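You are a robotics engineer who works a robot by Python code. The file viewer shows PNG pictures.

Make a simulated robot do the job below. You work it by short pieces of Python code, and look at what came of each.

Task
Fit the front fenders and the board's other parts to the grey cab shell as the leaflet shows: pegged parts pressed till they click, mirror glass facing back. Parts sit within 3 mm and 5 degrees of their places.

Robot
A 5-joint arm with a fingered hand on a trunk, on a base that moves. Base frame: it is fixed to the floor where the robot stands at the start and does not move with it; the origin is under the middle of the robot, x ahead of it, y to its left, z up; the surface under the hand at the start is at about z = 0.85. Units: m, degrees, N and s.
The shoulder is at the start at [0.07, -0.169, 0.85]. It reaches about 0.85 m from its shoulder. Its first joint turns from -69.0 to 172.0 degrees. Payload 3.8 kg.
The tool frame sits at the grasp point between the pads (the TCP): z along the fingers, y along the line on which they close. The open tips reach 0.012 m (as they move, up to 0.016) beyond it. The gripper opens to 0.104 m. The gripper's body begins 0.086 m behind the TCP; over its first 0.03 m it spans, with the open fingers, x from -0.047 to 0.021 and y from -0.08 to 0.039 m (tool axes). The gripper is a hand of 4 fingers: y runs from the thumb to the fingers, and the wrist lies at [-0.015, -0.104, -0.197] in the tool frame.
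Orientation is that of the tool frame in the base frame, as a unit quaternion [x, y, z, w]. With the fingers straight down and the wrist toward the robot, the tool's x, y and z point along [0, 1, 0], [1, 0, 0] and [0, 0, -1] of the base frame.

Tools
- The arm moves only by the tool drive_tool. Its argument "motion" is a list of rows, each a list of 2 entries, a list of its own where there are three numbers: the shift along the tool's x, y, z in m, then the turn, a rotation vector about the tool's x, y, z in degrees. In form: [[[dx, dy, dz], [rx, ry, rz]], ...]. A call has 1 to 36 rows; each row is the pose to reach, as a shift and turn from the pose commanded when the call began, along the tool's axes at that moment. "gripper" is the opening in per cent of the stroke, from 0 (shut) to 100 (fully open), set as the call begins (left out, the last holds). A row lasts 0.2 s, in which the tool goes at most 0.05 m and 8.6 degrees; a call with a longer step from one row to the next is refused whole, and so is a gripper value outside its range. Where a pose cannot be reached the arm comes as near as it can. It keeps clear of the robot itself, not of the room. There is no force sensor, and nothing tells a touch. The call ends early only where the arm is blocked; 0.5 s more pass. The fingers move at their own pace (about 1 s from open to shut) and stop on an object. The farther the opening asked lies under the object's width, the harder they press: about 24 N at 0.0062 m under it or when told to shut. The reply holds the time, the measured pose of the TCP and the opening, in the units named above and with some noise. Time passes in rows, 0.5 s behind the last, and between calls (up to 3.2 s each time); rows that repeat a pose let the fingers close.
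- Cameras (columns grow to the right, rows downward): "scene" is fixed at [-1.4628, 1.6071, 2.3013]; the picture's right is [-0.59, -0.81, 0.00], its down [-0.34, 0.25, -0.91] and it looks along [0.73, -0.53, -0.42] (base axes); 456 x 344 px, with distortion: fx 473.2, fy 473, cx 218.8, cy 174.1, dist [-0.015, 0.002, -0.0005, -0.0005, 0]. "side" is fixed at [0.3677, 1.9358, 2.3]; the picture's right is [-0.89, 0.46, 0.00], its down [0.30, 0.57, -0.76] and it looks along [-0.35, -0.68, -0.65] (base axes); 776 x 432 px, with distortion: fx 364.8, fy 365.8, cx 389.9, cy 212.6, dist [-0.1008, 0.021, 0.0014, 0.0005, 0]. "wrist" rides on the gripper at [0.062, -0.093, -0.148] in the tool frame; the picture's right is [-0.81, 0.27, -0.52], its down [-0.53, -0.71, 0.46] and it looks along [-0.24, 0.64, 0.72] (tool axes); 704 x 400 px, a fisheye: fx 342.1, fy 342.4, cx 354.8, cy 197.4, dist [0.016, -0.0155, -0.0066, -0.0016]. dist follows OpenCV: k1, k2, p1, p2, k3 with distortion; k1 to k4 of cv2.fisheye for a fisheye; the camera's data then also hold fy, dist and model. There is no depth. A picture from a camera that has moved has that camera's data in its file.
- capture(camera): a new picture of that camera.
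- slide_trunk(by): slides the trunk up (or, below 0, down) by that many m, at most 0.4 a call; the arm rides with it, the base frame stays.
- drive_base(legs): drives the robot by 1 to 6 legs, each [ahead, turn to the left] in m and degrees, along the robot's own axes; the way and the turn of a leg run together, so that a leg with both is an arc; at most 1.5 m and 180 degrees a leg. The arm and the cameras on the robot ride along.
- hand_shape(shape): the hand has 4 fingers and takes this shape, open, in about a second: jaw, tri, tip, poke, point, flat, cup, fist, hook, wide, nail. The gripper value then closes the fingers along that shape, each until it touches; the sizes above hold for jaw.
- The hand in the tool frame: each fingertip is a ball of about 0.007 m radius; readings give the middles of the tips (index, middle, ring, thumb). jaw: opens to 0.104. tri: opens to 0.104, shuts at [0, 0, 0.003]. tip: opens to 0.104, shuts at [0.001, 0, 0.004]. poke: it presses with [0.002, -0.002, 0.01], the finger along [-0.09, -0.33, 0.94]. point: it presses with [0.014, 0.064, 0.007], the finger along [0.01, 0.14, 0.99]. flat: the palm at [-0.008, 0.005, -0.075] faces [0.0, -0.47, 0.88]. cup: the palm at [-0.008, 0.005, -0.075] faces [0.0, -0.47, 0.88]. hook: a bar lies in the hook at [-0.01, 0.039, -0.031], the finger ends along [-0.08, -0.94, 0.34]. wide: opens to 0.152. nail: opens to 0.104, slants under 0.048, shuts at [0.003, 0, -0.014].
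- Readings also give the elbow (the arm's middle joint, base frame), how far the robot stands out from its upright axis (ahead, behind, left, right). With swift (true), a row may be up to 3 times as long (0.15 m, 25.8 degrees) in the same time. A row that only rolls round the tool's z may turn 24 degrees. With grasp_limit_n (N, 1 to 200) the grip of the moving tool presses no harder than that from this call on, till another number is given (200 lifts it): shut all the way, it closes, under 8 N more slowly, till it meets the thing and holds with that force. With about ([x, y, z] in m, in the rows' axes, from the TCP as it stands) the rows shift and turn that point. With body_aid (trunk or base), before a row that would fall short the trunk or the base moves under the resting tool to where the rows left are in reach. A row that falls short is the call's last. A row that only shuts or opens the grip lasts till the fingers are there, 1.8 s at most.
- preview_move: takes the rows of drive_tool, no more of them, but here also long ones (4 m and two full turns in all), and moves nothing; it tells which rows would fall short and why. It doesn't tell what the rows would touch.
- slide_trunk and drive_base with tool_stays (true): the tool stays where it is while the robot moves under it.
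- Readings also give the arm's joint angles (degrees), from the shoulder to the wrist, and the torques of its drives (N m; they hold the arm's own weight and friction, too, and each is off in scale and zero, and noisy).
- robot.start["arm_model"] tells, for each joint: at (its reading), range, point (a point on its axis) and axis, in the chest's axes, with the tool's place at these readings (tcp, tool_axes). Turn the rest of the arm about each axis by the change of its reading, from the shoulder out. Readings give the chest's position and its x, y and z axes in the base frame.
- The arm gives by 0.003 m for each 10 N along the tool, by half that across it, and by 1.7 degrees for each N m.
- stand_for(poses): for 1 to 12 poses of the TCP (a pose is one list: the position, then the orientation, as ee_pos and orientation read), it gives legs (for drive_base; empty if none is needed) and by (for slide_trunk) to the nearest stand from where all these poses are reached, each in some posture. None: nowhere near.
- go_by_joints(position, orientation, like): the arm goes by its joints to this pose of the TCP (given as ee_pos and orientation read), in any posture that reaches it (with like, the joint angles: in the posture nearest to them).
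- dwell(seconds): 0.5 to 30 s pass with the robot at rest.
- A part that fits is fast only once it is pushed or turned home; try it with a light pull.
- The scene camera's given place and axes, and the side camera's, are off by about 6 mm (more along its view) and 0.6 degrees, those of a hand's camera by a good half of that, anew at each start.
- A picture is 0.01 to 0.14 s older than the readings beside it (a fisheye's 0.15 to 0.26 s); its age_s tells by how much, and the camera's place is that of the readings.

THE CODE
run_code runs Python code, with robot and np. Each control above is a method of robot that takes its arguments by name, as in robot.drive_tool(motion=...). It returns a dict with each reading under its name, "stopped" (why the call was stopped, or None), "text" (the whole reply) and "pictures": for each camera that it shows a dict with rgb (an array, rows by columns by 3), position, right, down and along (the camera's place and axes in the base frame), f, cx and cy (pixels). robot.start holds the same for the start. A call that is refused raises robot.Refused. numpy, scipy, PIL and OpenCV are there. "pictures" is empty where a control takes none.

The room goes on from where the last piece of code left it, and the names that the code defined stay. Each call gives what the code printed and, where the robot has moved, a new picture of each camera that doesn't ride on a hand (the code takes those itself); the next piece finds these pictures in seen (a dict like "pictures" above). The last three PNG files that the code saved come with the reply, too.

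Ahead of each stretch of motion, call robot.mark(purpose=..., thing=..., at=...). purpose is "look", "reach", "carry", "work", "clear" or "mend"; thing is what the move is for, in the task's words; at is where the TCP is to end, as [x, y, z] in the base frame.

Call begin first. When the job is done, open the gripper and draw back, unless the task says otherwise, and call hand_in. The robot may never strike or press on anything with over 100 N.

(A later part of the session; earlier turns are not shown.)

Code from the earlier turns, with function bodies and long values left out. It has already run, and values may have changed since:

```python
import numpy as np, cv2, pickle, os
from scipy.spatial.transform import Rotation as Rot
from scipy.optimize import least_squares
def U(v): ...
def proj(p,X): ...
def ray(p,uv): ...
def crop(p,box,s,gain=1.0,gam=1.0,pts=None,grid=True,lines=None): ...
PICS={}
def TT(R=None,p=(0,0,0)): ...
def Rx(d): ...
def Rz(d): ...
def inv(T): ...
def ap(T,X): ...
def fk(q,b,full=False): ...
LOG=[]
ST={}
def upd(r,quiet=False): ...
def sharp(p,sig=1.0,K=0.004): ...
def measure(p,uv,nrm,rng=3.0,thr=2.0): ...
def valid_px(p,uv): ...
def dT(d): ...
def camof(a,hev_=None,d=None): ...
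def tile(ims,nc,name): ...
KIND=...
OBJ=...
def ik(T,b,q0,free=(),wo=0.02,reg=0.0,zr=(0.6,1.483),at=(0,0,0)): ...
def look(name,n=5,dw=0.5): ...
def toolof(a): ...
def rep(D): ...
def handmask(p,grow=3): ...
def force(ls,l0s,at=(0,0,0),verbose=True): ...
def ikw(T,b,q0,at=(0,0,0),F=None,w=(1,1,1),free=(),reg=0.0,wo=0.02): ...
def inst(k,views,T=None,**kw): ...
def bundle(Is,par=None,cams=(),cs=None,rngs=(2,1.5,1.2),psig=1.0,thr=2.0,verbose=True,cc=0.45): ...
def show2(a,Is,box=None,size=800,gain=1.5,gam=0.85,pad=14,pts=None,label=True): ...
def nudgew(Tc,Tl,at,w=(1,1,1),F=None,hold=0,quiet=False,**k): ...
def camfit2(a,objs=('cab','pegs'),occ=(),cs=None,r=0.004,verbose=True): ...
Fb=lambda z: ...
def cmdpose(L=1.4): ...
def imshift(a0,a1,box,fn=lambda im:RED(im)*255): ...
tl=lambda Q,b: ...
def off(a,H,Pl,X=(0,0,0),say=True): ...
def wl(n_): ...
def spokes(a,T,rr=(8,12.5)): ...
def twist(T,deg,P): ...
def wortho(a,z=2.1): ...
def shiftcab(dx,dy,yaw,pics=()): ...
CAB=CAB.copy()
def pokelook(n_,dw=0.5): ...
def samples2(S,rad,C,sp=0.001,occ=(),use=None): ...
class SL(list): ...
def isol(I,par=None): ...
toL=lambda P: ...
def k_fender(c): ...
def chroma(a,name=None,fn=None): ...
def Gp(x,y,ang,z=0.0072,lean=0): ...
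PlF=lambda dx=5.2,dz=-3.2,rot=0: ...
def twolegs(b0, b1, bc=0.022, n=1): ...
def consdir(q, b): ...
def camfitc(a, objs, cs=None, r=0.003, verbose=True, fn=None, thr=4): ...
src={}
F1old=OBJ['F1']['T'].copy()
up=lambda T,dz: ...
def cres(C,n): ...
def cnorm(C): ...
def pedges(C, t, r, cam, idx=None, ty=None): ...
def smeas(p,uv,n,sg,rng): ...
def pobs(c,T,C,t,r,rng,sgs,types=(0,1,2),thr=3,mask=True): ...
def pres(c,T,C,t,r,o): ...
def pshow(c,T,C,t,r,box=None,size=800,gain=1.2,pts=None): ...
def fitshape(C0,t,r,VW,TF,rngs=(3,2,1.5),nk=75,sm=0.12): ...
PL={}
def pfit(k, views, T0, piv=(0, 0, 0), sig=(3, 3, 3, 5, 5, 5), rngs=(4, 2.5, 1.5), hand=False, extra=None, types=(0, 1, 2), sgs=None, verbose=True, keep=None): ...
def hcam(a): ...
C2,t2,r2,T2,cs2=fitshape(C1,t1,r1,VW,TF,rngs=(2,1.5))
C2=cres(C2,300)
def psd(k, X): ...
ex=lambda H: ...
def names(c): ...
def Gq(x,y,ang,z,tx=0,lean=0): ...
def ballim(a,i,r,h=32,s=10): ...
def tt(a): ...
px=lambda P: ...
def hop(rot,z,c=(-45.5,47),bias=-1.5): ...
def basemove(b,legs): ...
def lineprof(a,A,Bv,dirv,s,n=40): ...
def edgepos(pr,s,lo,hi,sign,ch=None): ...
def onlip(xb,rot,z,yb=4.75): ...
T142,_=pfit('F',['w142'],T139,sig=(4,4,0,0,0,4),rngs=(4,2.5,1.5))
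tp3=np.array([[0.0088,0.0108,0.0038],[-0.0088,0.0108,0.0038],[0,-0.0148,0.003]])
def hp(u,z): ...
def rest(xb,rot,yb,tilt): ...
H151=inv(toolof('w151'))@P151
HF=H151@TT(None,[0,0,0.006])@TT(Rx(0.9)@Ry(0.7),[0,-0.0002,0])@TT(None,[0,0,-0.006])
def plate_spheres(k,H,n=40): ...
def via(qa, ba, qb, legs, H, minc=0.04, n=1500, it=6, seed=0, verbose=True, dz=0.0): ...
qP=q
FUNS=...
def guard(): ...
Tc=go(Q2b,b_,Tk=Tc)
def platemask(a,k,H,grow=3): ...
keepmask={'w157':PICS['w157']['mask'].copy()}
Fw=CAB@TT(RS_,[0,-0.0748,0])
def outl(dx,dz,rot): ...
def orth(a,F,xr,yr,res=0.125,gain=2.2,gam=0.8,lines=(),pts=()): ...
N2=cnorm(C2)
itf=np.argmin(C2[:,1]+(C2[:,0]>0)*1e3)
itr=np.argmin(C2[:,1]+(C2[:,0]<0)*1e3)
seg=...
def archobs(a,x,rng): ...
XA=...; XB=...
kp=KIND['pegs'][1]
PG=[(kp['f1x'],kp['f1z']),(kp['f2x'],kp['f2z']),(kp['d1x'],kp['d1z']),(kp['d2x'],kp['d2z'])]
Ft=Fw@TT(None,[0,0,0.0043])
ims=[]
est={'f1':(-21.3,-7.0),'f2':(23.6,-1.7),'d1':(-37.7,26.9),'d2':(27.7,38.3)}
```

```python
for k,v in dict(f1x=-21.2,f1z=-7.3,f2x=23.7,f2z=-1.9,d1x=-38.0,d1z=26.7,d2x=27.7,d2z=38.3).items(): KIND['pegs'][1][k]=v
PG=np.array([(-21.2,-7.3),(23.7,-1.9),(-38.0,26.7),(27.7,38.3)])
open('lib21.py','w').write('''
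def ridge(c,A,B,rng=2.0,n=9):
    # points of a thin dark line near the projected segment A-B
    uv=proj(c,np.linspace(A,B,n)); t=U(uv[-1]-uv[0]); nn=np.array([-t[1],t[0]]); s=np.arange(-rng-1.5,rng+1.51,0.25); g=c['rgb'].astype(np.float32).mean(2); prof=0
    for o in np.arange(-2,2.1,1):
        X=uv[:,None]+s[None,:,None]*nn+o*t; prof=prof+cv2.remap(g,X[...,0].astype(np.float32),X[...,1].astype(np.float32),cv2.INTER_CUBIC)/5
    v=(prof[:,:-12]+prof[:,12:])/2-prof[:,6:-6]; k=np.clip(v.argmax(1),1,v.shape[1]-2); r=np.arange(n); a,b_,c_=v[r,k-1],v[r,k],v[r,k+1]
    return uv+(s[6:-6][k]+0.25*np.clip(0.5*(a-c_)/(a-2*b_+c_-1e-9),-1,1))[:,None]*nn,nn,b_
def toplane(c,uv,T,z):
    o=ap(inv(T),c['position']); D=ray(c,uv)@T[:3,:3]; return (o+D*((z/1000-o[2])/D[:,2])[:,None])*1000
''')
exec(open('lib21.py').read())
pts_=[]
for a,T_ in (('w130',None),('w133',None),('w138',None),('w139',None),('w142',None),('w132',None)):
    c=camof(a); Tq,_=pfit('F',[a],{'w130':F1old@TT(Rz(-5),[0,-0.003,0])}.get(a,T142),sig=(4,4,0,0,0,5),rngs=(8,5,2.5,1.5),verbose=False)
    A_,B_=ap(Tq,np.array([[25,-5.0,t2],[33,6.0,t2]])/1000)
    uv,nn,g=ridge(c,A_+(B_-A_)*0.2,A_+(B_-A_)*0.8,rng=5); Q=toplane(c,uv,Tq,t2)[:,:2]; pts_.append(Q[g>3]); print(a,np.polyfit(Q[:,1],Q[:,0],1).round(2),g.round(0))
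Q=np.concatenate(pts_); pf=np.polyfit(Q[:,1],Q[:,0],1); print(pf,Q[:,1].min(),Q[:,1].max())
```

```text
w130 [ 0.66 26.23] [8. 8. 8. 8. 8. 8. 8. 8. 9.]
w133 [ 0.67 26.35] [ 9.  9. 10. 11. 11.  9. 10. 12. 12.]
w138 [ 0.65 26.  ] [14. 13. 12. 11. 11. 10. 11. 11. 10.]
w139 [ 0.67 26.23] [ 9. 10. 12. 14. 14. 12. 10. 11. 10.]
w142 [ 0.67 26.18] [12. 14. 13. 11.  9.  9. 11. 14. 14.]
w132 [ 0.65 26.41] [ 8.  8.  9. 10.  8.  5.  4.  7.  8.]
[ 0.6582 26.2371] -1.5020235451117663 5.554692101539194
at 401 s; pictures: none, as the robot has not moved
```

```python
open('lib21.py','a').write('''
def silh(C,t,r,cam):
    # true outline of a plate: far rim or near foot
    N=cnorm(C); v=cam[None]-np.c_[C,np.full(len(C),t)]; a=np.arctan2((v[:,:2]*N).sum(1),v[:,2]); ty=(a>0).astype(int); return np.arange(len(C)),ty
def sobs(c,T,k,rng,sg=None,thr=2.0,keep=None,mask=True):
    C,t,r,_=PL[k]; cam=ap(inv(T),c['position'])*1000; idx,ty=silh(C,t,r,cam); P,idx,ty,N=pedges(C,t,r,cam,idx,ty); uv=proj(c,ap(T,P/1000)); tg=proj(c,ap(T,(P+np.c_[-N[:,1],N[:,0],0*ty]*0.1)/1000))-uv; tg/=np.linalg.norm(tg,axis=1)[:,None]; n=np.c_[-tg[:,1],tg[:,0]]
    n*=np.sign(((proj(c,ap(T,(P+np.c_[N,0*ty]*0.1)/1000))-uv)*n).sum(1))[:,None]
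    top=proj(c,ap(T,np.c_[C,np.full(len(C),t)]/1000)).astype(np.float32); ok=valid_px(c if mask else dict(c,mask=None),uv)&np.array([y!=1 or cv2.pointPolygonTest(top,(float(u[0]),float(u[1])),True)<0.3 for u,y in zip(uv,ty)])
    if keep is not None: ok&=keep(C,N,uv)
    if sg is None: d,g=measure(c,uv[ok],n[ok],rng,thr)
    else: d,g=smeas(c,uv[ok],n[ok],np.tile(sg,(ok.sum(),1)),rng)
    kk=g>thr; return dict(idx=idx[ok][kk],ty=ty[ok][kk],n=n[ok][kk],uv=(uv[ok]+d[:,None]*n[ok])[kk],w=np.sqrt(np.minimum(g[kk],10)/10))
def sfit(k,c,T0,piv=(0,0,0.006),sig=(1,1,1,4,4,3),rngs=(4,2.5,1.5),sg=None,lines=(),extra=None,keep=None,verbose=True,Ti=None):
    C,t,r,_=PL[k]; A=TT(None,piv); sig=np.array(sig,float); fr=np.where(sig>0)[0]; x=np.zeros(len(fr))
    def un(x):
        d=np.zeros(6); d[fr]=x; return T0@A@dT(d*np.r_[[1e-3]*3,[np.pi/180]*3])@inv(A)
    if Ti is not None:
        D=inv(T0@A)@Ti@A; x=np.r_[D[:3,3]*1000,np.degrees(Rot.from_matrix(D[:3,:3]).as_rotvec())][fr]
    for rng in rngs:
        T=un(x); o=sobs(c,T,k,rng,sg,keep=keep); Ls=[]
        for P,Q in lines:
            uv,nn,g=ridge(c,ap(T,np.array(P)/1000),ap(T,np.array(Q)/1000),rng); Ls.append((np.linspace(P,Q,9)/1000,uv,nn,np.sqrt(np.clip(g,0,6)/6)*1.3))
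        def f(x):
            T=un(x); return np.r_[pres(c,T,C,t,r,o),*[((proj(c,ap(T,P))-uv)@nn)*w for P,uv,nn,w in Ls],x/sig[fr]*0.6,extra(T) if extra else []]
        s=least_squares(f,x,loss='soft_l1',f_scale=0.35,max_nfev=15); x=s.x
    m=len(o['w']); e=s.fun[:m]; sd=np.sqrt(np.diag(np.linalg.inv(s.jac.T@s.jac)))*0.6
    if verbose: print(' sfit n',m,'med %.2f'%np.median(np.abs(e)),'line',np.abs(s.fun[m:m+9*len(Ls)]).mean().round(2) if Ls else '','d',x.round(2),'sd',sd.round(2))
    return un(x)
def sshow(k,c,T,box,size=800,gain=2.0,lines=(),pts=None):
    C,t,r,_=PL[k]; cam=ap(inv(T),c['position'])*1000; P=pedges(C,t,r,cam,*silh(C,t,r,cam))[0]; P=np.r_[P,*[np.linspace(a,b,6) for a,b in lines]]; uv=proj(c,ap(T,P/1000)); ok=valid_px(c,uv)
    s=(size+0.01)/max(box[2]-box[0],box[3]-box[1]); im=crop(sharp(c),box,s,gain,0.85,pts=pts)
    for (u,v),kk in zip((uv-box[:2])*s,ok): cv2.circle(im,(int(round(u)),int(round(v))),1 if kk else 0,(255,0,0) if kk else (60,120,255),-1)
    return im
''')
exec(open('lib21.py').read())
SEAM=[((26.24-0.658*1.8,-1.8,t2),(26.24+0.658*5.6,5.6,t2))]
PICS['w157']['maskc']=PICS['w157']['mask']; 
def hc(a): return dict(hcam(a),mask=handmask(PICS[a]))
for a,sg in (('w151',[0,-.4,-.6]),('w153',[0,-.4,-.6]),('w155',None),('w157',[-.33,-.33,-.33])):
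    Hx=sfit('F',hc(a),HF,sig=(1.5,1,0.5,4,3,3),sg=sg,lines=SEAM); print(a,(ap(inv(Hx),tp3)*1000).round(1).tolist())
tile([sshow('F',hc('w157'),Hx,(260,105,380,290),size=1100,lines=SEAM)],1,'a.png')
```

```text
sfit n 127 med 0.33 line 0.12 d [-0.28  0.52  0.13  0.14  0.65 -0.93] sd [0.1  0.37 0.53 0.65 0.64 0.19]
w151 [[7.6, -6.9, 7.2], [-10.0, -7.7, 6.7], [-2.3, 18.3, 6.8]]
 sfit n 126 med 0.42 line 0.1 d [-0.04  0.45  0.15  0.87  2.34 -1.3 ] sd [0.1  0.39 0.55 0.71 0.73 0.23]
w153 [[7.3, -6.8, 7.5], [-10.2, -7.7, 6.5], [-2.7, 18.4, 6.5]]
 sfit n 137 med 0.21 line 0.11 d [-0.06  0.09 -0.4  -1.79 -2.87  0.08] sd [0.09 0.46 0.72 0.59 0.64 0.19]
w155 [[7.3, -6.7, 7.0], [-10.3, -7.1, 7.7], [-2.1, 18.7, 8.1]]
 sfit n 133 med 0.17 line 0.15 d [ 0.09  2.36  1.59 -2.02 -3.86 -0.73] sd [0.12 0.72 1.19 0.73 0.78 0.22]
w157 [[7.2, -8.8, 4.8], [-10.4, -9.5, 5.7], [-2.6, 16.5, 6.2]]
at 401 s; pictures: a.png
```

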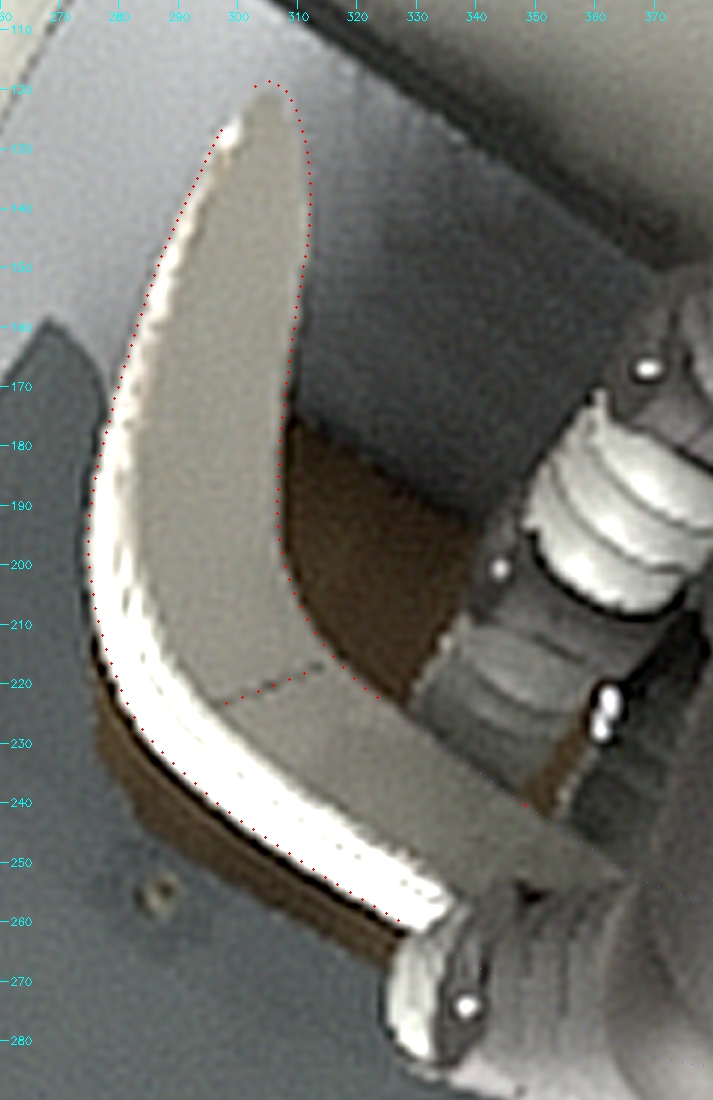

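```python
HF1=HF.copy()
HF=sfit('F',hc('w157'),H151,sig=(1,0.8,0.3,4,1.2,3),sg=[-.33,-.33,-.33],lines=SEAM); print((ap(inv(HF),tp3)*1000).round(1).tolist())
PLF=lambda gap=0,dx=0,dz=0,rot=0,tilt=0: Fw@TT(None,[(1.25+dx)/1000,(-4.6+dz)/1000,gap/1000])@TT(Rx(tilt)@Rz(1.15+rot),[0,0,0])@TT(None,[0.0045,0.00025,0])
HM=np.array([-0.0045,-0.00025,0])
b_=ST['b'].copy(); dT_=TT(None,Tc[:3,3]-toolof('w157')[:3,3]); print(dT_[:3,3]*1000, rep(inv(Tc)@toolof('w157')))
ATh=ap(HF,HM)
for tilt in (0,1.0):
    Tt=dT_@PLF(3.5,tilt=tilt)@inv(HF)
    q,b2,d,a=ik(Tt,b_,qP,free=[3],at=ATh); print(tilt,q.round(1),b2.round(4),round(d,2),round(a,2))
    q=ikw(Tt,b_,qP,at=ATh,F=CAB,w=(1,4,1))[0]; print('  same trunk',np.degrees(Rot.from_matrix((inv(PLF())@inv(dT_)@fk(q,b_)@HF)[:3,:3]).as_rotvec()).round(2))
```

```text
sfit n 134 med 0.19 line 0.16 d [ 0.08  1.68  0.54 -1.09 -3.95 -0.69] sd [0.12 0.63 1.09 0.74 0.79 0.22]
[[7.3, -8.3, 5.8], [-10.3, -9.0, 7.0], [-2.5, 16.9, 7.3]]
[-1.2141  0.9076  1.0941] (array([ 1.11,  1.11, -1.01]), array([ 0.08, -0.  , -0.04]))
0 [ -45.8  111.2   85.6   61.5 -129.8] [ 0.2175 -0.1681 17.2771  1.2014] 0.0 0.0
  same trunk [-1.78 -1.19  0.03]
1.0 [ -45.   110.7   85.5   62.5 -129.4] [ 0.2175 -0.1681 17.2771  1.1952] 0.0 0.0
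  same trunk [-1.43 -1.69  0.06]
at 401 s; pictures: none, as the robot has not moved
```

```python
HF=sfit('F',hc('w157'),H151,sig=(1,0.6,0.25,4,0.6,3),sg=[-.33,-.33,-.33],lines=SEAM); print((ap(inv(HF),tp3)*1000).round(1).tolist()); ATh=ap(HF,HM)
Tt=dT_@PLF(3.5,tilt=0.5)@inv(HF); q,b2,d,a=ik(Tt,b_,qP,free=[3],at=ATh); print(q.round(1),b2.round(4))
robot.mark(purpose='carry',thing='front fender (right)',at=[float(x) for x in Tt[:3,3]])
upd(robot.slide_trunk(by=float(b2[3]-b_[3]))); ST['bb']=ST['b'].copy(); Tc=cmdpose()
Tl=[dT_@PLF(g,dz=z,tilt=0.5)@inv(HF) for g,z in ((34,-6),(21,-1),(12,0),(8.5,0))]
Tc=nudgew(Tc,Tl,ATh,w=(1,3,1))
def side_look(a,H,k='F',grow=5,objs=('cab','pegs'),occ=()):
    look(a); PICS[a]['mask']=PICS[a]['mask']*(1-platemask(a,k,H,grow)); camfit2(a,list(objs),occ=occ)
FUNS['side_look']=side_look
side_look('w158',HF)
H8=sfit('F',hc('w158'),HF,sig=(0.7,0.5,0.25,2,0.6,2),sg=[-.33,-.33,-.33],lines=SEAM)
def poff(a,H,P0,X):
    D=inv(P0)@toolof(a)@H; R=Fw[:3,:3].T@P0[:3,:3]; print(a,'offset (rear, up, out) mm',(R@(ap(D,X)-X)*1000).round(2),'deg',(R@np.degrees(Rot.from_matrix(D[:3,:3]).as_rotvec())).round(2))
poff('w158',H8,PLF(),HM); print((Fw[:3,:3].T@(Tc[:3,3]-toolof('w158')[:3,3])*1000).round(2))
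tile([sshow('F',hc('w158'),H8,(250,105,380,290),size=1100,lines=SEAM),show2('w158',[inst('cab',['w158']),inst('pegs',['w158'])],box=(160,100,420,400),size=1100,gain=2.3)],2,'a.png')
```

```text
sfit n 134 med 0.20 line 0.17 d [ 0.04  1.47  0.27 -1.3  -3.9  -0.64] sd [0.11 0.42 0.68 0.74 0.66 0.2 ]
[[7.3, -8.1, 6.1], [-10.3, -8.8, 7.2], [-2.4, 17.1, 7.6]]
[ -45.2  110.9   85.4   62.2 -129.5] [ 0.2175 -0.1681 17.2771  1.1973]
t 402.3 stop None tcp [0.7432, -0.4054, 0.961] q [ -48.3  108.7   78.3   67.1 -129.3] b [ 0.2179 -0.1676 17.2771  1.1981] w 0.0103 tq [ 8.17 10.32  0.59  0.62 -0.06]
end q [ -45.6  110.6   84.4   63.3 -129.9] mm 0.00 deg [0.11 0.   0.08]
nudge t 403.4 None w 0.0103 tq [ 9.67 10.4   0.33  0.53  0.04] []
cam w158 coarse 0.87 [-0.1  0.7  0.9  0.1 -3.1 -0.1] [413, 69]
 sfit n 131 med 0.16 line 0.13 d [-0.17 -0.08  0.22  0.2  -0.1   0.88] sd [0.11 0.28 0.46 0.67 0.42 0.18]
w158 offset (rear, up, out) mm [-0.21  0.54  8.92] deg [ 0.86 -0.08  0.69]
[-1.08  0.44 -1.22]
at 404 s; pictures: scene, side, a.png
```

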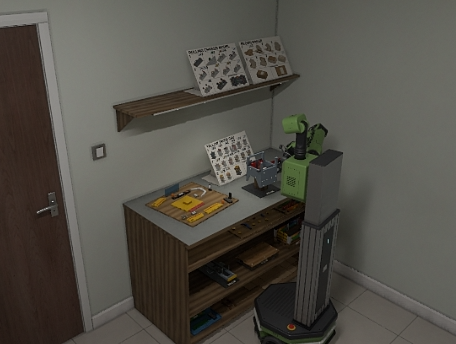

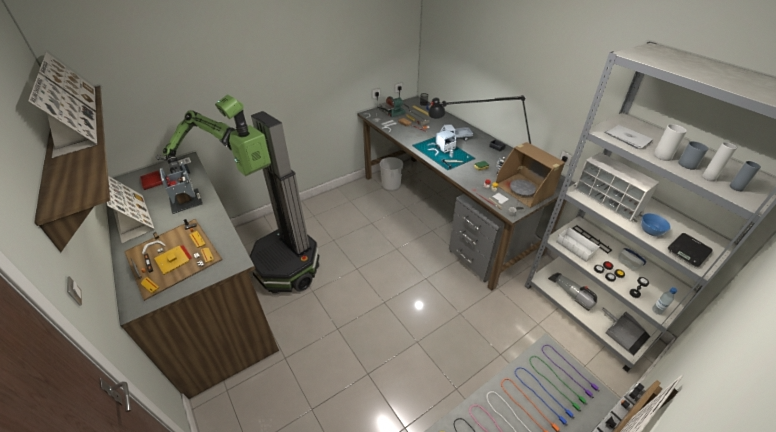

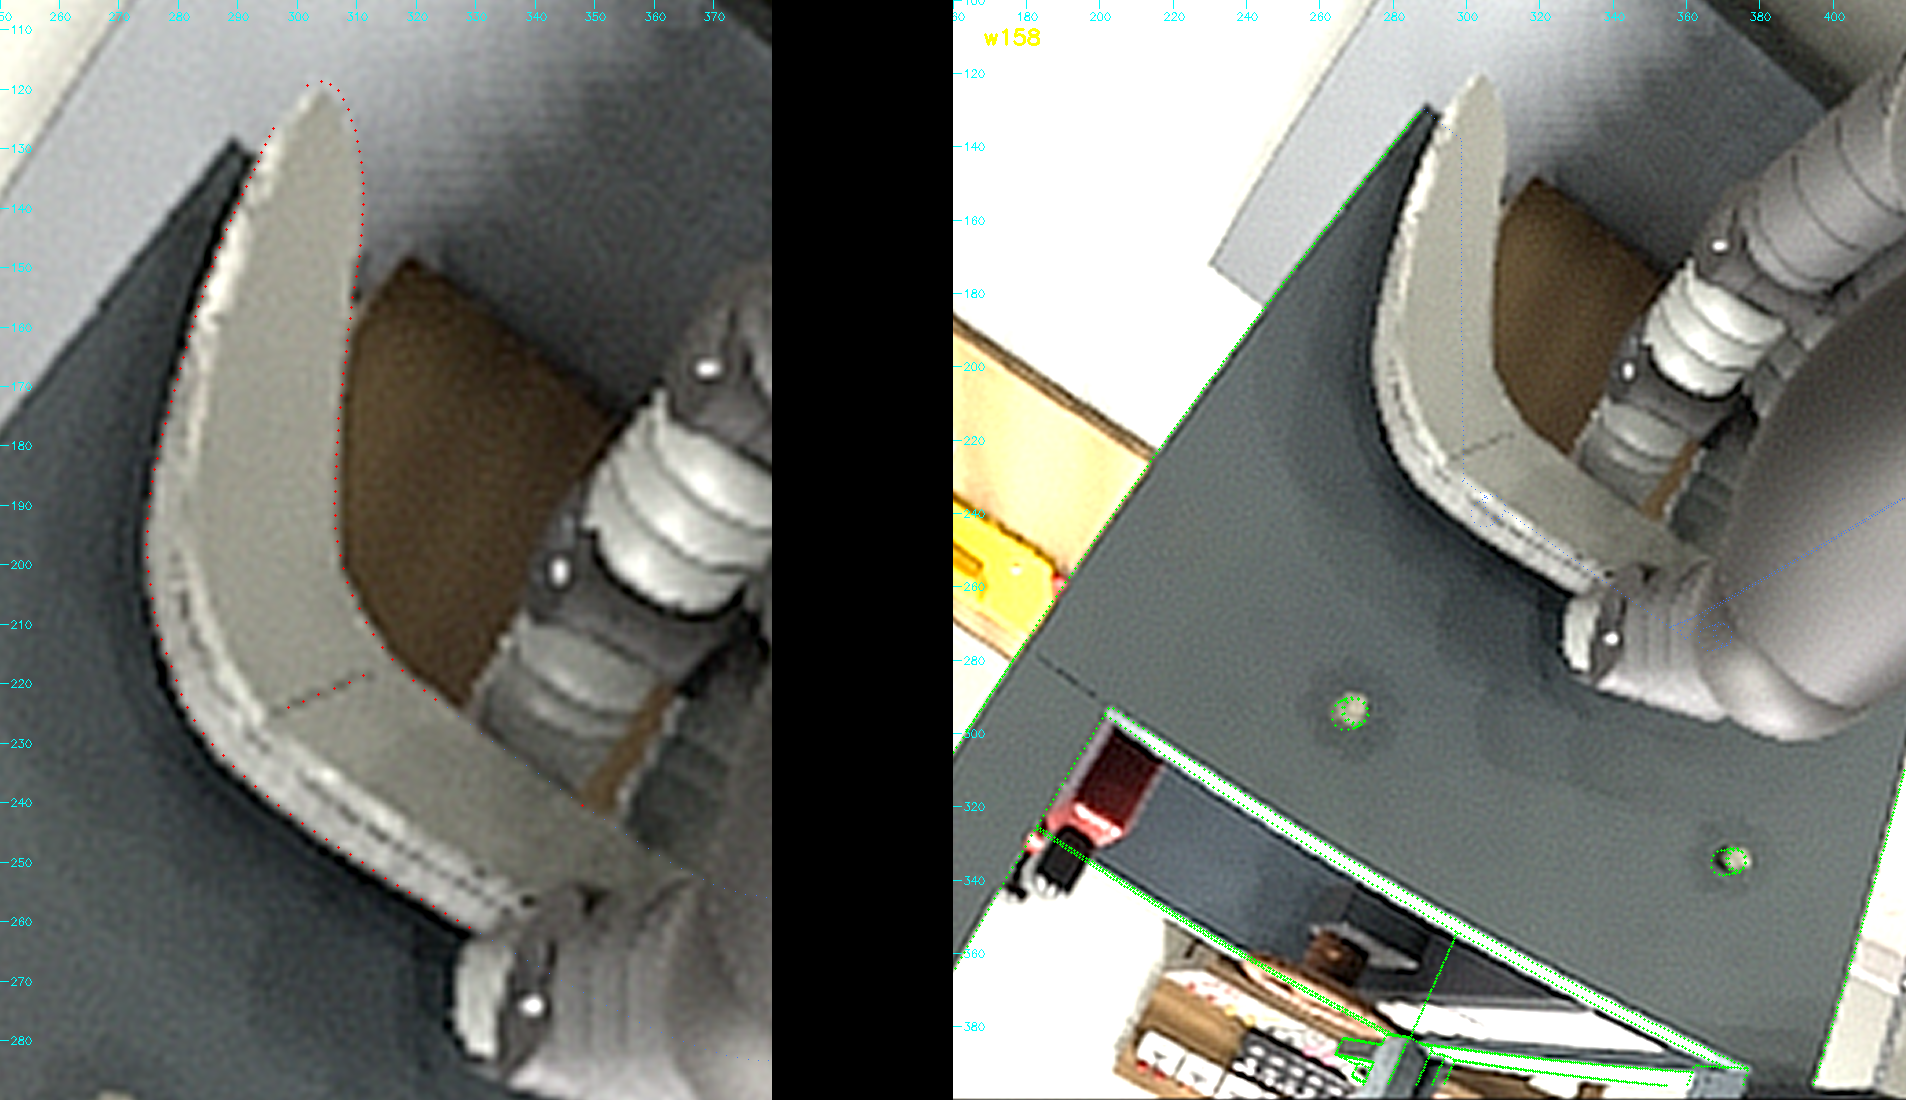

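```python
HF=H8; ATh=ap(HF,HM); base_=LOG[-2:]
def cmd_for(a,H,P):
    # commanded tool pose that brings the part, held as H in picture a, to P
    return (P@inv(toolof(a)@H))@Tc if False else TT(None,Tc[:3,3]-toolof(a)[:3,3])@P@inv(H)@TT((inv(toolof(a))@Tc)[:3,:3],[0,0,0])
FUNS['cmd_for']=cmd_for
robot.mark(purpose='work',thing='front fender (right)',at=[float(x) for x in (PLF()@inv(HF))[:3,3]])
Tc=nudgew(Tc,[cmd_for('w158',HF,PLF(g,tilt=0.7)) for g in (6,4.2,2.9)],ATh,w=(1,3,1))
side_look('w159',HF); force(LOG[-2:],base_,ATh)
H9=sfit('F',hc('w159'),HF,sig=(0.7,0.5,0.5,2,1.5,2),sg=[-.33,-.33,-.33],lines=SEAM)
poff('w159',HF,PLF(),HM); poff('w159',H9,PLF(),HM); print((Fw[:3,:3].T@(Tc[:3,3]-toolof('w159')[:3,3])*1000).round(2))
tile([crop(sharp(camof(a)),(250,105,380,300),5.5,2.2,0.85) for a in ('w158','w159')],2,'a.png')
```

```text
end q [ -45.5  111.3   85.4   62.2 -128.9] mm 0.00 deg [-0.29 -0.01 -0.22]
nudge t 404.9 None w 0.0104 tq [10.18 10.65  0.95  0.95 -0.08] []
cam w159 coarse 0.83 [-0.   0.6  1.3  0.4 -0.3 -0.7] [408, 70]
t 405.4 hand pushes (cab axes) [-0.1  1.1  1.8] res [ 0.13  0.04  0.03 -0.05 -0.05]
 sfit n 131 med 0.19 line 0.07 d [-0.02 -0.01  0.6   0.16  0.84 -0.57] sd [0.13 0.37 0.68 0.73 0.62 0.2 ]
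w159 offset (rear, up, out) mm [-0.14  0.25  2.63] deg [ 0.47 -0.02  0.34]
w159 offset (rear, up, out) mm [-0.25  0.29  3.3 ] deg [ 0.61  0.82 -0.23]
[-0.96  0.18 -0.95]
at 405 s; pictures: scene, side, a.png
```

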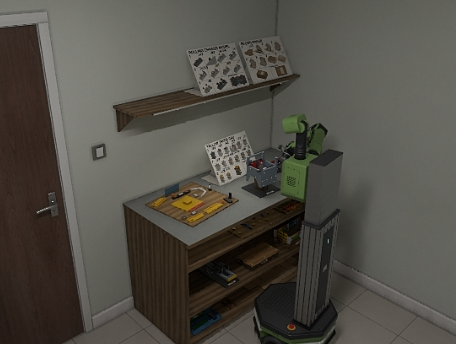

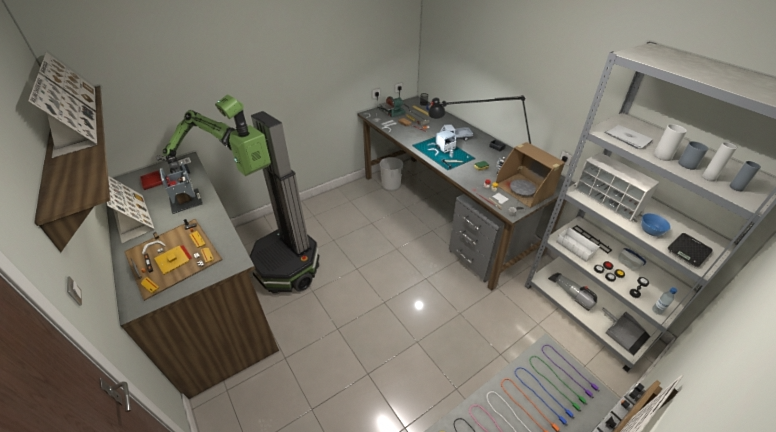

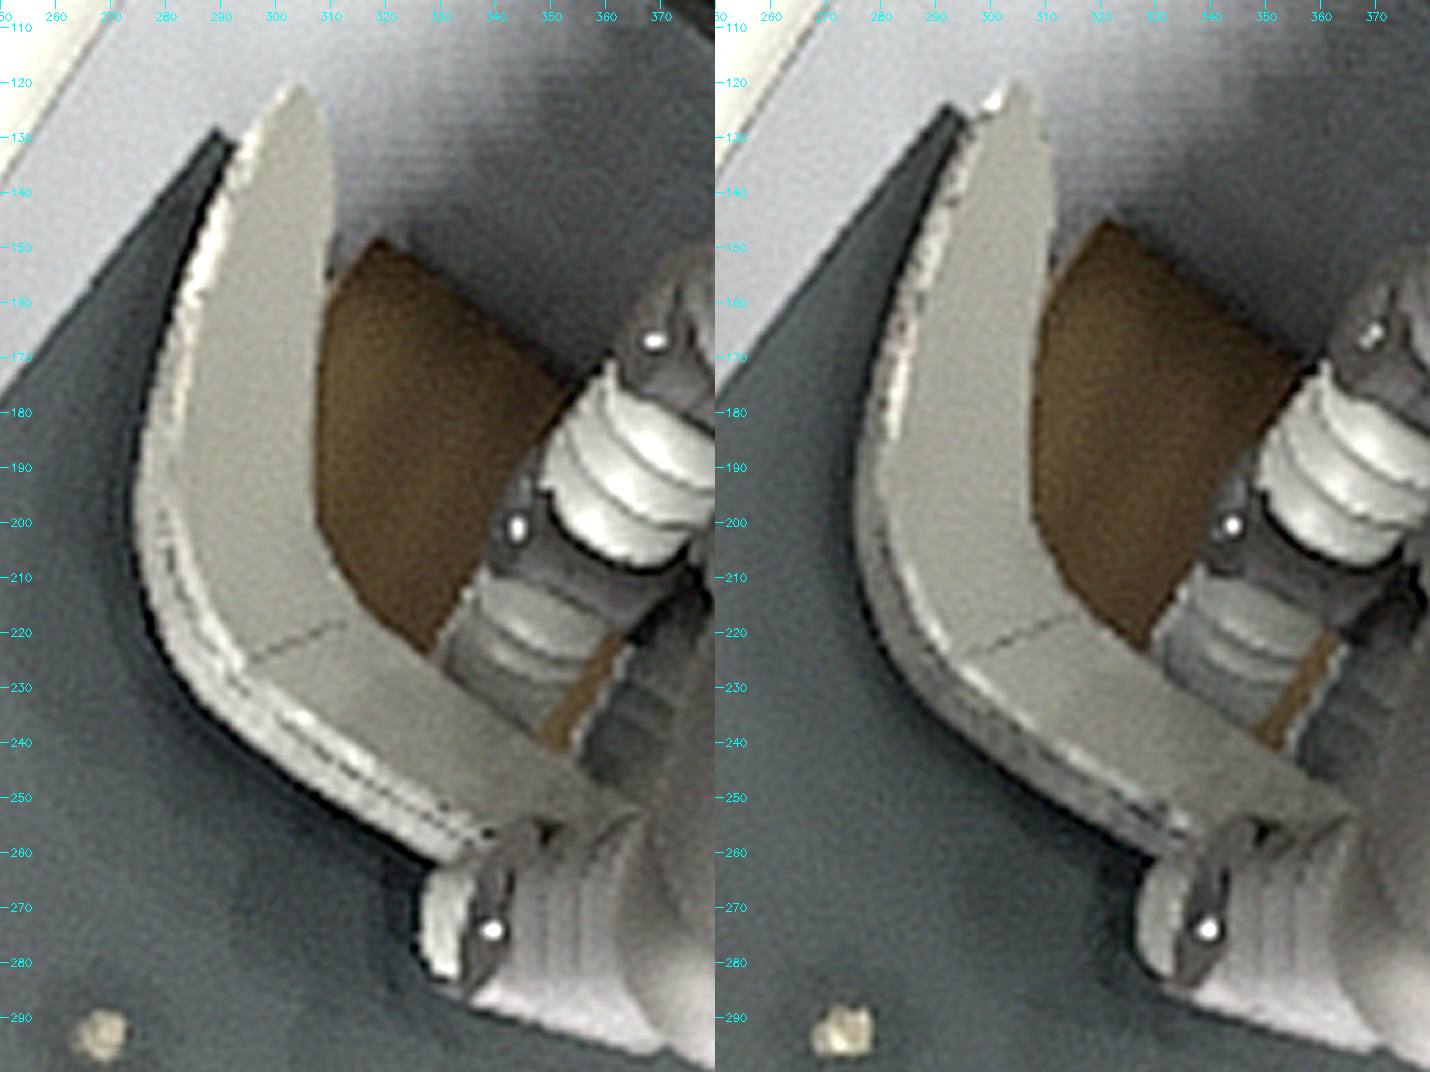

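```python
guard()
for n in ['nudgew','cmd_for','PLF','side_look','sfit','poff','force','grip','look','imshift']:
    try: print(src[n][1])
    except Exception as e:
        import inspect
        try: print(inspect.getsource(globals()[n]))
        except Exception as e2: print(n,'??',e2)
```

```text
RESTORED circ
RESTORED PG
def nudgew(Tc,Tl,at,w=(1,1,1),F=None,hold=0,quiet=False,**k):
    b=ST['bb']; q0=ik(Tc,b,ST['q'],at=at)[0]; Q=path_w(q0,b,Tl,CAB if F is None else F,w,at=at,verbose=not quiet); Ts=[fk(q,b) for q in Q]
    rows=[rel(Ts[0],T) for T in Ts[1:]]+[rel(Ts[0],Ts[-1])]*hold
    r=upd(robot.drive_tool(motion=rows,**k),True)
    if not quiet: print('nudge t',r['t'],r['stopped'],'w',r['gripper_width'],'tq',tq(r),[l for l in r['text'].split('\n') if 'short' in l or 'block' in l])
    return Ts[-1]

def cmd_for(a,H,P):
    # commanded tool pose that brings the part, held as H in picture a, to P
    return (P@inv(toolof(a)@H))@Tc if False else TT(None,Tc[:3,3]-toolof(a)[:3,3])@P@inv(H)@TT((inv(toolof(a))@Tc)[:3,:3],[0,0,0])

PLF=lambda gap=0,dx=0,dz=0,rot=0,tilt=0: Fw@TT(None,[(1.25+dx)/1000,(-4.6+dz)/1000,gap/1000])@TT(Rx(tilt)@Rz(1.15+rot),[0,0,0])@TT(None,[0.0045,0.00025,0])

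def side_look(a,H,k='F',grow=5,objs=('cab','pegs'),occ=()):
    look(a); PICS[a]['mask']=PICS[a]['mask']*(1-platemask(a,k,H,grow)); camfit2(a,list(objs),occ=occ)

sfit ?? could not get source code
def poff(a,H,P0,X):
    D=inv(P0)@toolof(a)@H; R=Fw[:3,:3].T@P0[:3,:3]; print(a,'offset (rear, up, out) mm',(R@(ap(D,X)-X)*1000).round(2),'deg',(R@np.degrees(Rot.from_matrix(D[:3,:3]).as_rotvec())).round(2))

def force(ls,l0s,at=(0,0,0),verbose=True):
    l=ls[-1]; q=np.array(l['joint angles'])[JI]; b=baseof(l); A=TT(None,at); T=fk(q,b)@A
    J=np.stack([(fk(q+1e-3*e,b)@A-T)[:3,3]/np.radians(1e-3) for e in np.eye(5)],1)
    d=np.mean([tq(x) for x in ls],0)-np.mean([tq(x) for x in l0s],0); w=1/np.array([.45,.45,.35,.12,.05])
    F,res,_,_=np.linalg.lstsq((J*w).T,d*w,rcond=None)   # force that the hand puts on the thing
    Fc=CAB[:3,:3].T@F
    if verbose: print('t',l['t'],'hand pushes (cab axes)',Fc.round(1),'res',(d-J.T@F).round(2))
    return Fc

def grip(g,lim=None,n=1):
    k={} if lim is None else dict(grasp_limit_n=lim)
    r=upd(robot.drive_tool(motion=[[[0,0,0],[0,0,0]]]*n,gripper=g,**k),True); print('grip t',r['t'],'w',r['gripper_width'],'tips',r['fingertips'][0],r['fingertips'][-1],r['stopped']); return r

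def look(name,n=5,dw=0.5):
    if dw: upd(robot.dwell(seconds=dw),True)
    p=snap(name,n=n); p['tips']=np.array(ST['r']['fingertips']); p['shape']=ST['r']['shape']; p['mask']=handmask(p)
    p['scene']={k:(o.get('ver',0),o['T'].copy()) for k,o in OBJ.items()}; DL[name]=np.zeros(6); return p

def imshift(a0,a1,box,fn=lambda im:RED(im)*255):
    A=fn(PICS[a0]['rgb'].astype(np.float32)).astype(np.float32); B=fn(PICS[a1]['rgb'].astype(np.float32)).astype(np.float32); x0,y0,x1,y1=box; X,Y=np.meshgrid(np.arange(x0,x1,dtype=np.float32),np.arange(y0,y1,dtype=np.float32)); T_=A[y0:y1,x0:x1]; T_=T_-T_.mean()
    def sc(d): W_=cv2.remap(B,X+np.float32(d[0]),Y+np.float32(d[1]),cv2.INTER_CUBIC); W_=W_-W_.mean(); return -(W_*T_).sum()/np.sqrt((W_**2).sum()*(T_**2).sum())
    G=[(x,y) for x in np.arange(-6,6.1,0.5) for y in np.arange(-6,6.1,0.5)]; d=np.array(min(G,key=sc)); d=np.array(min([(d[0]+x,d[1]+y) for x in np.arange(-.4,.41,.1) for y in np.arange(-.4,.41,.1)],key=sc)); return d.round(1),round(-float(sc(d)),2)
at 405 s; pictures: none, as the robot has not moved
```

```python
import inspect
import subprocess,glob
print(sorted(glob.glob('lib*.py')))
print(subprocess.run("grep -n -E 'PG|circ' lib*.py | cut -c1-260",shell=True,capture_output=True,text=True).stdout)
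users=[]
for n,f in list(globals().items()):
    if callable(f) and hasattr(f,'__code__'):
        def names(c):
            s=set(c.co_names)
            for k in c.co_consts:
                if hasattr(k,'co_names'): s|=names(k)
            return s
        s=names(f.__code__)
        if 'PG' in s or 'circ' in s: users.append((n,[x for x in ('PG','circ') if x in s]))
print(users)
print({k:{kk:(vv if kk not in('T',) else '') for kk,vv in o.items()} for k,o in OBJ.items()})
```

```text
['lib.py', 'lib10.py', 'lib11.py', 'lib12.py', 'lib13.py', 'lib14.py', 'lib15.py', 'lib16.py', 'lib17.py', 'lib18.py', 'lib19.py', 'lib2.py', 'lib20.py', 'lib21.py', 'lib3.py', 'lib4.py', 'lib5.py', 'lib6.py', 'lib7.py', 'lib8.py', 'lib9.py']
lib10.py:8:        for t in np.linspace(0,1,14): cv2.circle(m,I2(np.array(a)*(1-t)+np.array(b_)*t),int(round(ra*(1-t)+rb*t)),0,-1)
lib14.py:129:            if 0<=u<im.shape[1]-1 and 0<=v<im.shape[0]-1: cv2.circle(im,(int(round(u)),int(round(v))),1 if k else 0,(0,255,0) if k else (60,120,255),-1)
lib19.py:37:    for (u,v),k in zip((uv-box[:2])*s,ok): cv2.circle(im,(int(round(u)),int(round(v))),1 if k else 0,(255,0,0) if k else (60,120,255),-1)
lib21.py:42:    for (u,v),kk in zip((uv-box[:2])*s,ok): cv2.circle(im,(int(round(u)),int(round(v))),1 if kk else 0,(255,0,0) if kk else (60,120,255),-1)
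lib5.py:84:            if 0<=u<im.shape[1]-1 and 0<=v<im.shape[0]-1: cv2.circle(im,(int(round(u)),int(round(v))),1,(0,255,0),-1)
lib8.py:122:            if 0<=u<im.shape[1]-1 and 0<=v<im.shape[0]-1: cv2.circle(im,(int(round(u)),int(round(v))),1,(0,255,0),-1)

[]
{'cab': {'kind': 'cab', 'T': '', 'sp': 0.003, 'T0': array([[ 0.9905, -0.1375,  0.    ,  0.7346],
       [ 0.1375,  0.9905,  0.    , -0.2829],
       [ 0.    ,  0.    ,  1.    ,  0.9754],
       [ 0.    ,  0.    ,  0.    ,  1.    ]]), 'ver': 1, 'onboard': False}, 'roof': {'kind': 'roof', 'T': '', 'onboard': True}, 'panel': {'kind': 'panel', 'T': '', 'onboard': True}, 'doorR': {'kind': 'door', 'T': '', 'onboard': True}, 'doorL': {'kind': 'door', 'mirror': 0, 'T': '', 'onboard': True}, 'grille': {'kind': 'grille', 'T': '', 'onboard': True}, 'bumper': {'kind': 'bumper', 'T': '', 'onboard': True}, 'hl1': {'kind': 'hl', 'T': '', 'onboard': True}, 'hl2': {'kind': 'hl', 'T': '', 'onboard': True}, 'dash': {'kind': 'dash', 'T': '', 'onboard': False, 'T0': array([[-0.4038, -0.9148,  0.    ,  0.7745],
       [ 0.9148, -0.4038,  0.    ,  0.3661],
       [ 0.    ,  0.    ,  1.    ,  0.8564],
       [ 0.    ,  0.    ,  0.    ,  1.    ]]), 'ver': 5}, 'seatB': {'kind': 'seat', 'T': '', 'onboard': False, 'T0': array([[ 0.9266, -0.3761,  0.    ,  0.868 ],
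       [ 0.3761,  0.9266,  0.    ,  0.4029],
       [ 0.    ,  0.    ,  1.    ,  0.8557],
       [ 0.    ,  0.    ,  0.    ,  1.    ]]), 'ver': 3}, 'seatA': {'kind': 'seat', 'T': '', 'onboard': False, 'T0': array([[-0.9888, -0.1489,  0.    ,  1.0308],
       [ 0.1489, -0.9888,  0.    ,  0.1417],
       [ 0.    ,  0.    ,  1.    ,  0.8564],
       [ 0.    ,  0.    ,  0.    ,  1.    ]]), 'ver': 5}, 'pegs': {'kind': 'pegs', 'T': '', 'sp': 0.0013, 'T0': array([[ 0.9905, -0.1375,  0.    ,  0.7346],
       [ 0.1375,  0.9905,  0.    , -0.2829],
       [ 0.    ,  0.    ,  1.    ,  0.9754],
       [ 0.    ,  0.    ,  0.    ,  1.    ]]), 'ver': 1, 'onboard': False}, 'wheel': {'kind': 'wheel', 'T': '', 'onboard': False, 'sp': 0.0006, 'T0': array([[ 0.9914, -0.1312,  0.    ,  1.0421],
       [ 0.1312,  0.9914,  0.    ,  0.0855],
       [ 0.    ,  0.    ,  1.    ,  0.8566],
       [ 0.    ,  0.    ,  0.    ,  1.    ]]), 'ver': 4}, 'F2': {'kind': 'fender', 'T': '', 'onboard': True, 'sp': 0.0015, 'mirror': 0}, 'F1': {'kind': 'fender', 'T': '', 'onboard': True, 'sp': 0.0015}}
at 405 s; pictures: none, as the robot has not moved
```

```python
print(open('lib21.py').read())
print(subprocess.run("grep -n -i 'pegs' lib*.py | cut -c1-300",shell=True,capture_output=True,text=True).stdout)
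```

```text
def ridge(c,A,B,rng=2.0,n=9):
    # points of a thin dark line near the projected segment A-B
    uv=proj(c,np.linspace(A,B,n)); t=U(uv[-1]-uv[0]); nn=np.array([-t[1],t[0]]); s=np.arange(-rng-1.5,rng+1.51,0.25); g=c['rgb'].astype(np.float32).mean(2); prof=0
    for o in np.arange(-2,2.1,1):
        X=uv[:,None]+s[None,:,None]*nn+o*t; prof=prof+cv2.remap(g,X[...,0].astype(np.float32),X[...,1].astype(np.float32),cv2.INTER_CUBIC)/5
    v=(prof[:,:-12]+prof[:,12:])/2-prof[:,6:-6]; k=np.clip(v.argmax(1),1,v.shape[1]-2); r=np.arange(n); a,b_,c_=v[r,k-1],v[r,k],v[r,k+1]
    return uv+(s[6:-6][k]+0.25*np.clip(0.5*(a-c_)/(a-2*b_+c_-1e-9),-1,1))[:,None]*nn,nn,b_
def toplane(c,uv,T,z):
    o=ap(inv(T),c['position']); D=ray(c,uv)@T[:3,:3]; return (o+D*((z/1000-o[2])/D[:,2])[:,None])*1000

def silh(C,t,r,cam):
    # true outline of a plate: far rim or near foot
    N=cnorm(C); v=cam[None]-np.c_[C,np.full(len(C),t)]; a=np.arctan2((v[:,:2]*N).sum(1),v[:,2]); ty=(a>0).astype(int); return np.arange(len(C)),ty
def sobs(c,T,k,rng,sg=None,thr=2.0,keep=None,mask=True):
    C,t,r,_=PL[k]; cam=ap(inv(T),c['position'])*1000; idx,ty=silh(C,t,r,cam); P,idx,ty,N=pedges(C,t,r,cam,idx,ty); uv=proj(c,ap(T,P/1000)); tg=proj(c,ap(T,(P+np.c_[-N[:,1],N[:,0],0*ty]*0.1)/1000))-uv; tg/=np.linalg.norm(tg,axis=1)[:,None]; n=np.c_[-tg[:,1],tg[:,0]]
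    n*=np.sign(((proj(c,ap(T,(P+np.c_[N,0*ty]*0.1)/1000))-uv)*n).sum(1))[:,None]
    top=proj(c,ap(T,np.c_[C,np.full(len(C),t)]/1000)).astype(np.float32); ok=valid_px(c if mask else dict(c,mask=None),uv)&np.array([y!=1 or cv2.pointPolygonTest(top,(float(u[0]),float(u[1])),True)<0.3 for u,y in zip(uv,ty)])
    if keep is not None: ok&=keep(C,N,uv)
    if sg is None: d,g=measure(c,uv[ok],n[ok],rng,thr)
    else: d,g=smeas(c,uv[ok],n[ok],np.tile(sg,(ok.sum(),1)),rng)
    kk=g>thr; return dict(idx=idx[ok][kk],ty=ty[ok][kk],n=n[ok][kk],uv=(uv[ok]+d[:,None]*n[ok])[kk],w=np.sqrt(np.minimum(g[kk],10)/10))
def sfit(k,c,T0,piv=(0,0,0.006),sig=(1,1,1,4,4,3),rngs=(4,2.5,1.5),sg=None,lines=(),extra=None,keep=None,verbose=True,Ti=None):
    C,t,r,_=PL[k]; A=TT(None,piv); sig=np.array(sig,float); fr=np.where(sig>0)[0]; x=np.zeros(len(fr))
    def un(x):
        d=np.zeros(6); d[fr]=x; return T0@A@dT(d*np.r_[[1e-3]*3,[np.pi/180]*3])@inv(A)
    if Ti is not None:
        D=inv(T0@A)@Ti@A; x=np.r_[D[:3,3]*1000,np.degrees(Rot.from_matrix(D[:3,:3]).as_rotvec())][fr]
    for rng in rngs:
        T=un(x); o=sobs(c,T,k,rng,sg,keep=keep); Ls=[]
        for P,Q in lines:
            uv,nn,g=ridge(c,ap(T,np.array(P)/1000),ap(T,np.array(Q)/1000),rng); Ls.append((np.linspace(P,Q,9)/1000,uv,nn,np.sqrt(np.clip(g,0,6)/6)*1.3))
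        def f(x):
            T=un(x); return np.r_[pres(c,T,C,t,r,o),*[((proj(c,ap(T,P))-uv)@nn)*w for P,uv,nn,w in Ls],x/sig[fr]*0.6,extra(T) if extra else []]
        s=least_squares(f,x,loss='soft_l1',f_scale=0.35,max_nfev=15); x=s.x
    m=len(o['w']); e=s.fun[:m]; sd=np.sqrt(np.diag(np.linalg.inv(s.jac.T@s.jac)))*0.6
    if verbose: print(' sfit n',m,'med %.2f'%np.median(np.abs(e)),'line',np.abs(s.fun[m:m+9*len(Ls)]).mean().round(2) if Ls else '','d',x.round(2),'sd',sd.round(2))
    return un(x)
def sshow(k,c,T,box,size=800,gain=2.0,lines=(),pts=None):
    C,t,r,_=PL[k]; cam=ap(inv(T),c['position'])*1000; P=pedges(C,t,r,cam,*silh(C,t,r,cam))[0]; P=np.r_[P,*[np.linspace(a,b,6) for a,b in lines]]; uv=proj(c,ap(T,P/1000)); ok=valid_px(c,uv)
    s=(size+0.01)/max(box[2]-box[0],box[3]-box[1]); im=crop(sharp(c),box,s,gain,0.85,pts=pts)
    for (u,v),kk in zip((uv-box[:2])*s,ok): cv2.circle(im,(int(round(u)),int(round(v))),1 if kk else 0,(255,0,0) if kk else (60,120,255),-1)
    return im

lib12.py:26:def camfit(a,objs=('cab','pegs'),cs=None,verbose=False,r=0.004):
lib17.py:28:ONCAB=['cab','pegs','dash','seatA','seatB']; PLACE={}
at 405 s; pictures: none, as the robot has not moved
```

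```python
from PIL import Image
im=np.clip(PICS['w159']['rgb'],0,255).astype(np.uint8)
Image.fromarray(cv2.resize(im,None,fx=2,fy=2,interpolation=cv2.INTER_CUBIC)).save('v1.png')
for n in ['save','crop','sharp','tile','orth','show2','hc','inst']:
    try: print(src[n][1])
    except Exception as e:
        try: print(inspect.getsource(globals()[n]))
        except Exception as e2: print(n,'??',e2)
```

```text
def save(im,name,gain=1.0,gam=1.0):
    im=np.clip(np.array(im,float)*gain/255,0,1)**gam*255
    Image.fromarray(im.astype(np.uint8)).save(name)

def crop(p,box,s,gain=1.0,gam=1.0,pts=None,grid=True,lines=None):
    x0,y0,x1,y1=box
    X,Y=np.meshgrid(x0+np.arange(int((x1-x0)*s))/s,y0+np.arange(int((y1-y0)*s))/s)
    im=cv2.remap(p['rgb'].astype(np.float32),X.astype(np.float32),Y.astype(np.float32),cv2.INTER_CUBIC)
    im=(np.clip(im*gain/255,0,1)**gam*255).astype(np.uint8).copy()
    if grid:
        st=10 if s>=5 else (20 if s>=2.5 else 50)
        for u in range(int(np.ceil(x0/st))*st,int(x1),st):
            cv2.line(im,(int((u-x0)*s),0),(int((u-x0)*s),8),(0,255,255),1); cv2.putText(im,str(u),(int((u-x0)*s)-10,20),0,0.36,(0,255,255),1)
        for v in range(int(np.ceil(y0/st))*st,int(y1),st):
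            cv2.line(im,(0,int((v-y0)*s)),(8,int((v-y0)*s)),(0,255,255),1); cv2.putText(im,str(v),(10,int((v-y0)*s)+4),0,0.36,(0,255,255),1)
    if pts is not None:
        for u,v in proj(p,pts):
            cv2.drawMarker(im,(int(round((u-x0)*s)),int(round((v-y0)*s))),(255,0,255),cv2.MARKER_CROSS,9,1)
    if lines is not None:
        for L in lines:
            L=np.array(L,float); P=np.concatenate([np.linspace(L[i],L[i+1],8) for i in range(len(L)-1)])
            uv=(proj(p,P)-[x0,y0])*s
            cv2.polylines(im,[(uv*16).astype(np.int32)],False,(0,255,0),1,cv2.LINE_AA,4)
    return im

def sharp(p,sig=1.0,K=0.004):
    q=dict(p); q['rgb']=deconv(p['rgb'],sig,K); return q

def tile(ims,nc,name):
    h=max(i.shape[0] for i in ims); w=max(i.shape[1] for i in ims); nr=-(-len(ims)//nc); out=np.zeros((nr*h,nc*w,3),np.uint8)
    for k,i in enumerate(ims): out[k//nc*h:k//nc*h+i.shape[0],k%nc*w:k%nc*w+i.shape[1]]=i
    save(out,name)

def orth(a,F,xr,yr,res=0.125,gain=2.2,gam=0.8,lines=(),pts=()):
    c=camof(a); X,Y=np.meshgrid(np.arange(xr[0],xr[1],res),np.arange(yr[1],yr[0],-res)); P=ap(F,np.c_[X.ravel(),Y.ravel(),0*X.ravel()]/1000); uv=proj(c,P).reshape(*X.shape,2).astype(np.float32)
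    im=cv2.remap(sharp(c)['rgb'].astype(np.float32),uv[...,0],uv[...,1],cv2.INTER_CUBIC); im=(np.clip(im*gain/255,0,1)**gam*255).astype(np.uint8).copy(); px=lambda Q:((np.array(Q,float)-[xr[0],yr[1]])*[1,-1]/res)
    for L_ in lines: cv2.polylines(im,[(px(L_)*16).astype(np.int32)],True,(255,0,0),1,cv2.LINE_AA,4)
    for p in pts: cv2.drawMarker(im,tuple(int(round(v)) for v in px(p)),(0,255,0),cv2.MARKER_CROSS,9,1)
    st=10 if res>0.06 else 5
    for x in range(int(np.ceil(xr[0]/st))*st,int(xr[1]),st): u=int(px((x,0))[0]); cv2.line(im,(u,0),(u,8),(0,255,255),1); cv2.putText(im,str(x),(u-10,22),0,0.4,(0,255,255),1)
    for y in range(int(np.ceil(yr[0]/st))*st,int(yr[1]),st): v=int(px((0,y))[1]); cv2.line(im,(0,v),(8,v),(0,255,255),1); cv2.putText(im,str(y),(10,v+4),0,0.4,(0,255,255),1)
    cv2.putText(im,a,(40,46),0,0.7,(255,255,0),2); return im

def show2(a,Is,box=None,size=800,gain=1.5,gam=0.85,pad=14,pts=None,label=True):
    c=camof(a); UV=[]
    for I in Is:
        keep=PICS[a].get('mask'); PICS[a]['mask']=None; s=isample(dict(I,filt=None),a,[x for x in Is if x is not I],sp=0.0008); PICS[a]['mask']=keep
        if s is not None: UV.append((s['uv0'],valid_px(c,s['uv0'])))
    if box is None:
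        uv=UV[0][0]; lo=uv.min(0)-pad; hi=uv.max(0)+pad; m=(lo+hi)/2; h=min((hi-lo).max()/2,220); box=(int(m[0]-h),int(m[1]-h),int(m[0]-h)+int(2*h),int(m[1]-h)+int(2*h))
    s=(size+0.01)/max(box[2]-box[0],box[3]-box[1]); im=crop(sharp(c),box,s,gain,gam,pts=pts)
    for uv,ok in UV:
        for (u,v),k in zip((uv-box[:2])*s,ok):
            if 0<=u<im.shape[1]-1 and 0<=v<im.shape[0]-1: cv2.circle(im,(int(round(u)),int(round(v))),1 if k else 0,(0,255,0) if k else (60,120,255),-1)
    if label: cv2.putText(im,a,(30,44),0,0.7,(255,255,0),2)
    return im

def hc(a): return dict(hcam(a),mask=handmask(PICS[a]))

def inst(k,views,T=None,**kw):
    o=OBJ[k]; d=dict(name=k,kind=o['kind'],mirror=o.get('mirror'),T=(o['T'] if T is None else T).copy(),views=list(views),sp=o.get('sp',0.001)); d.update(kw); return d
at 405 s; pictures: v1.png
```

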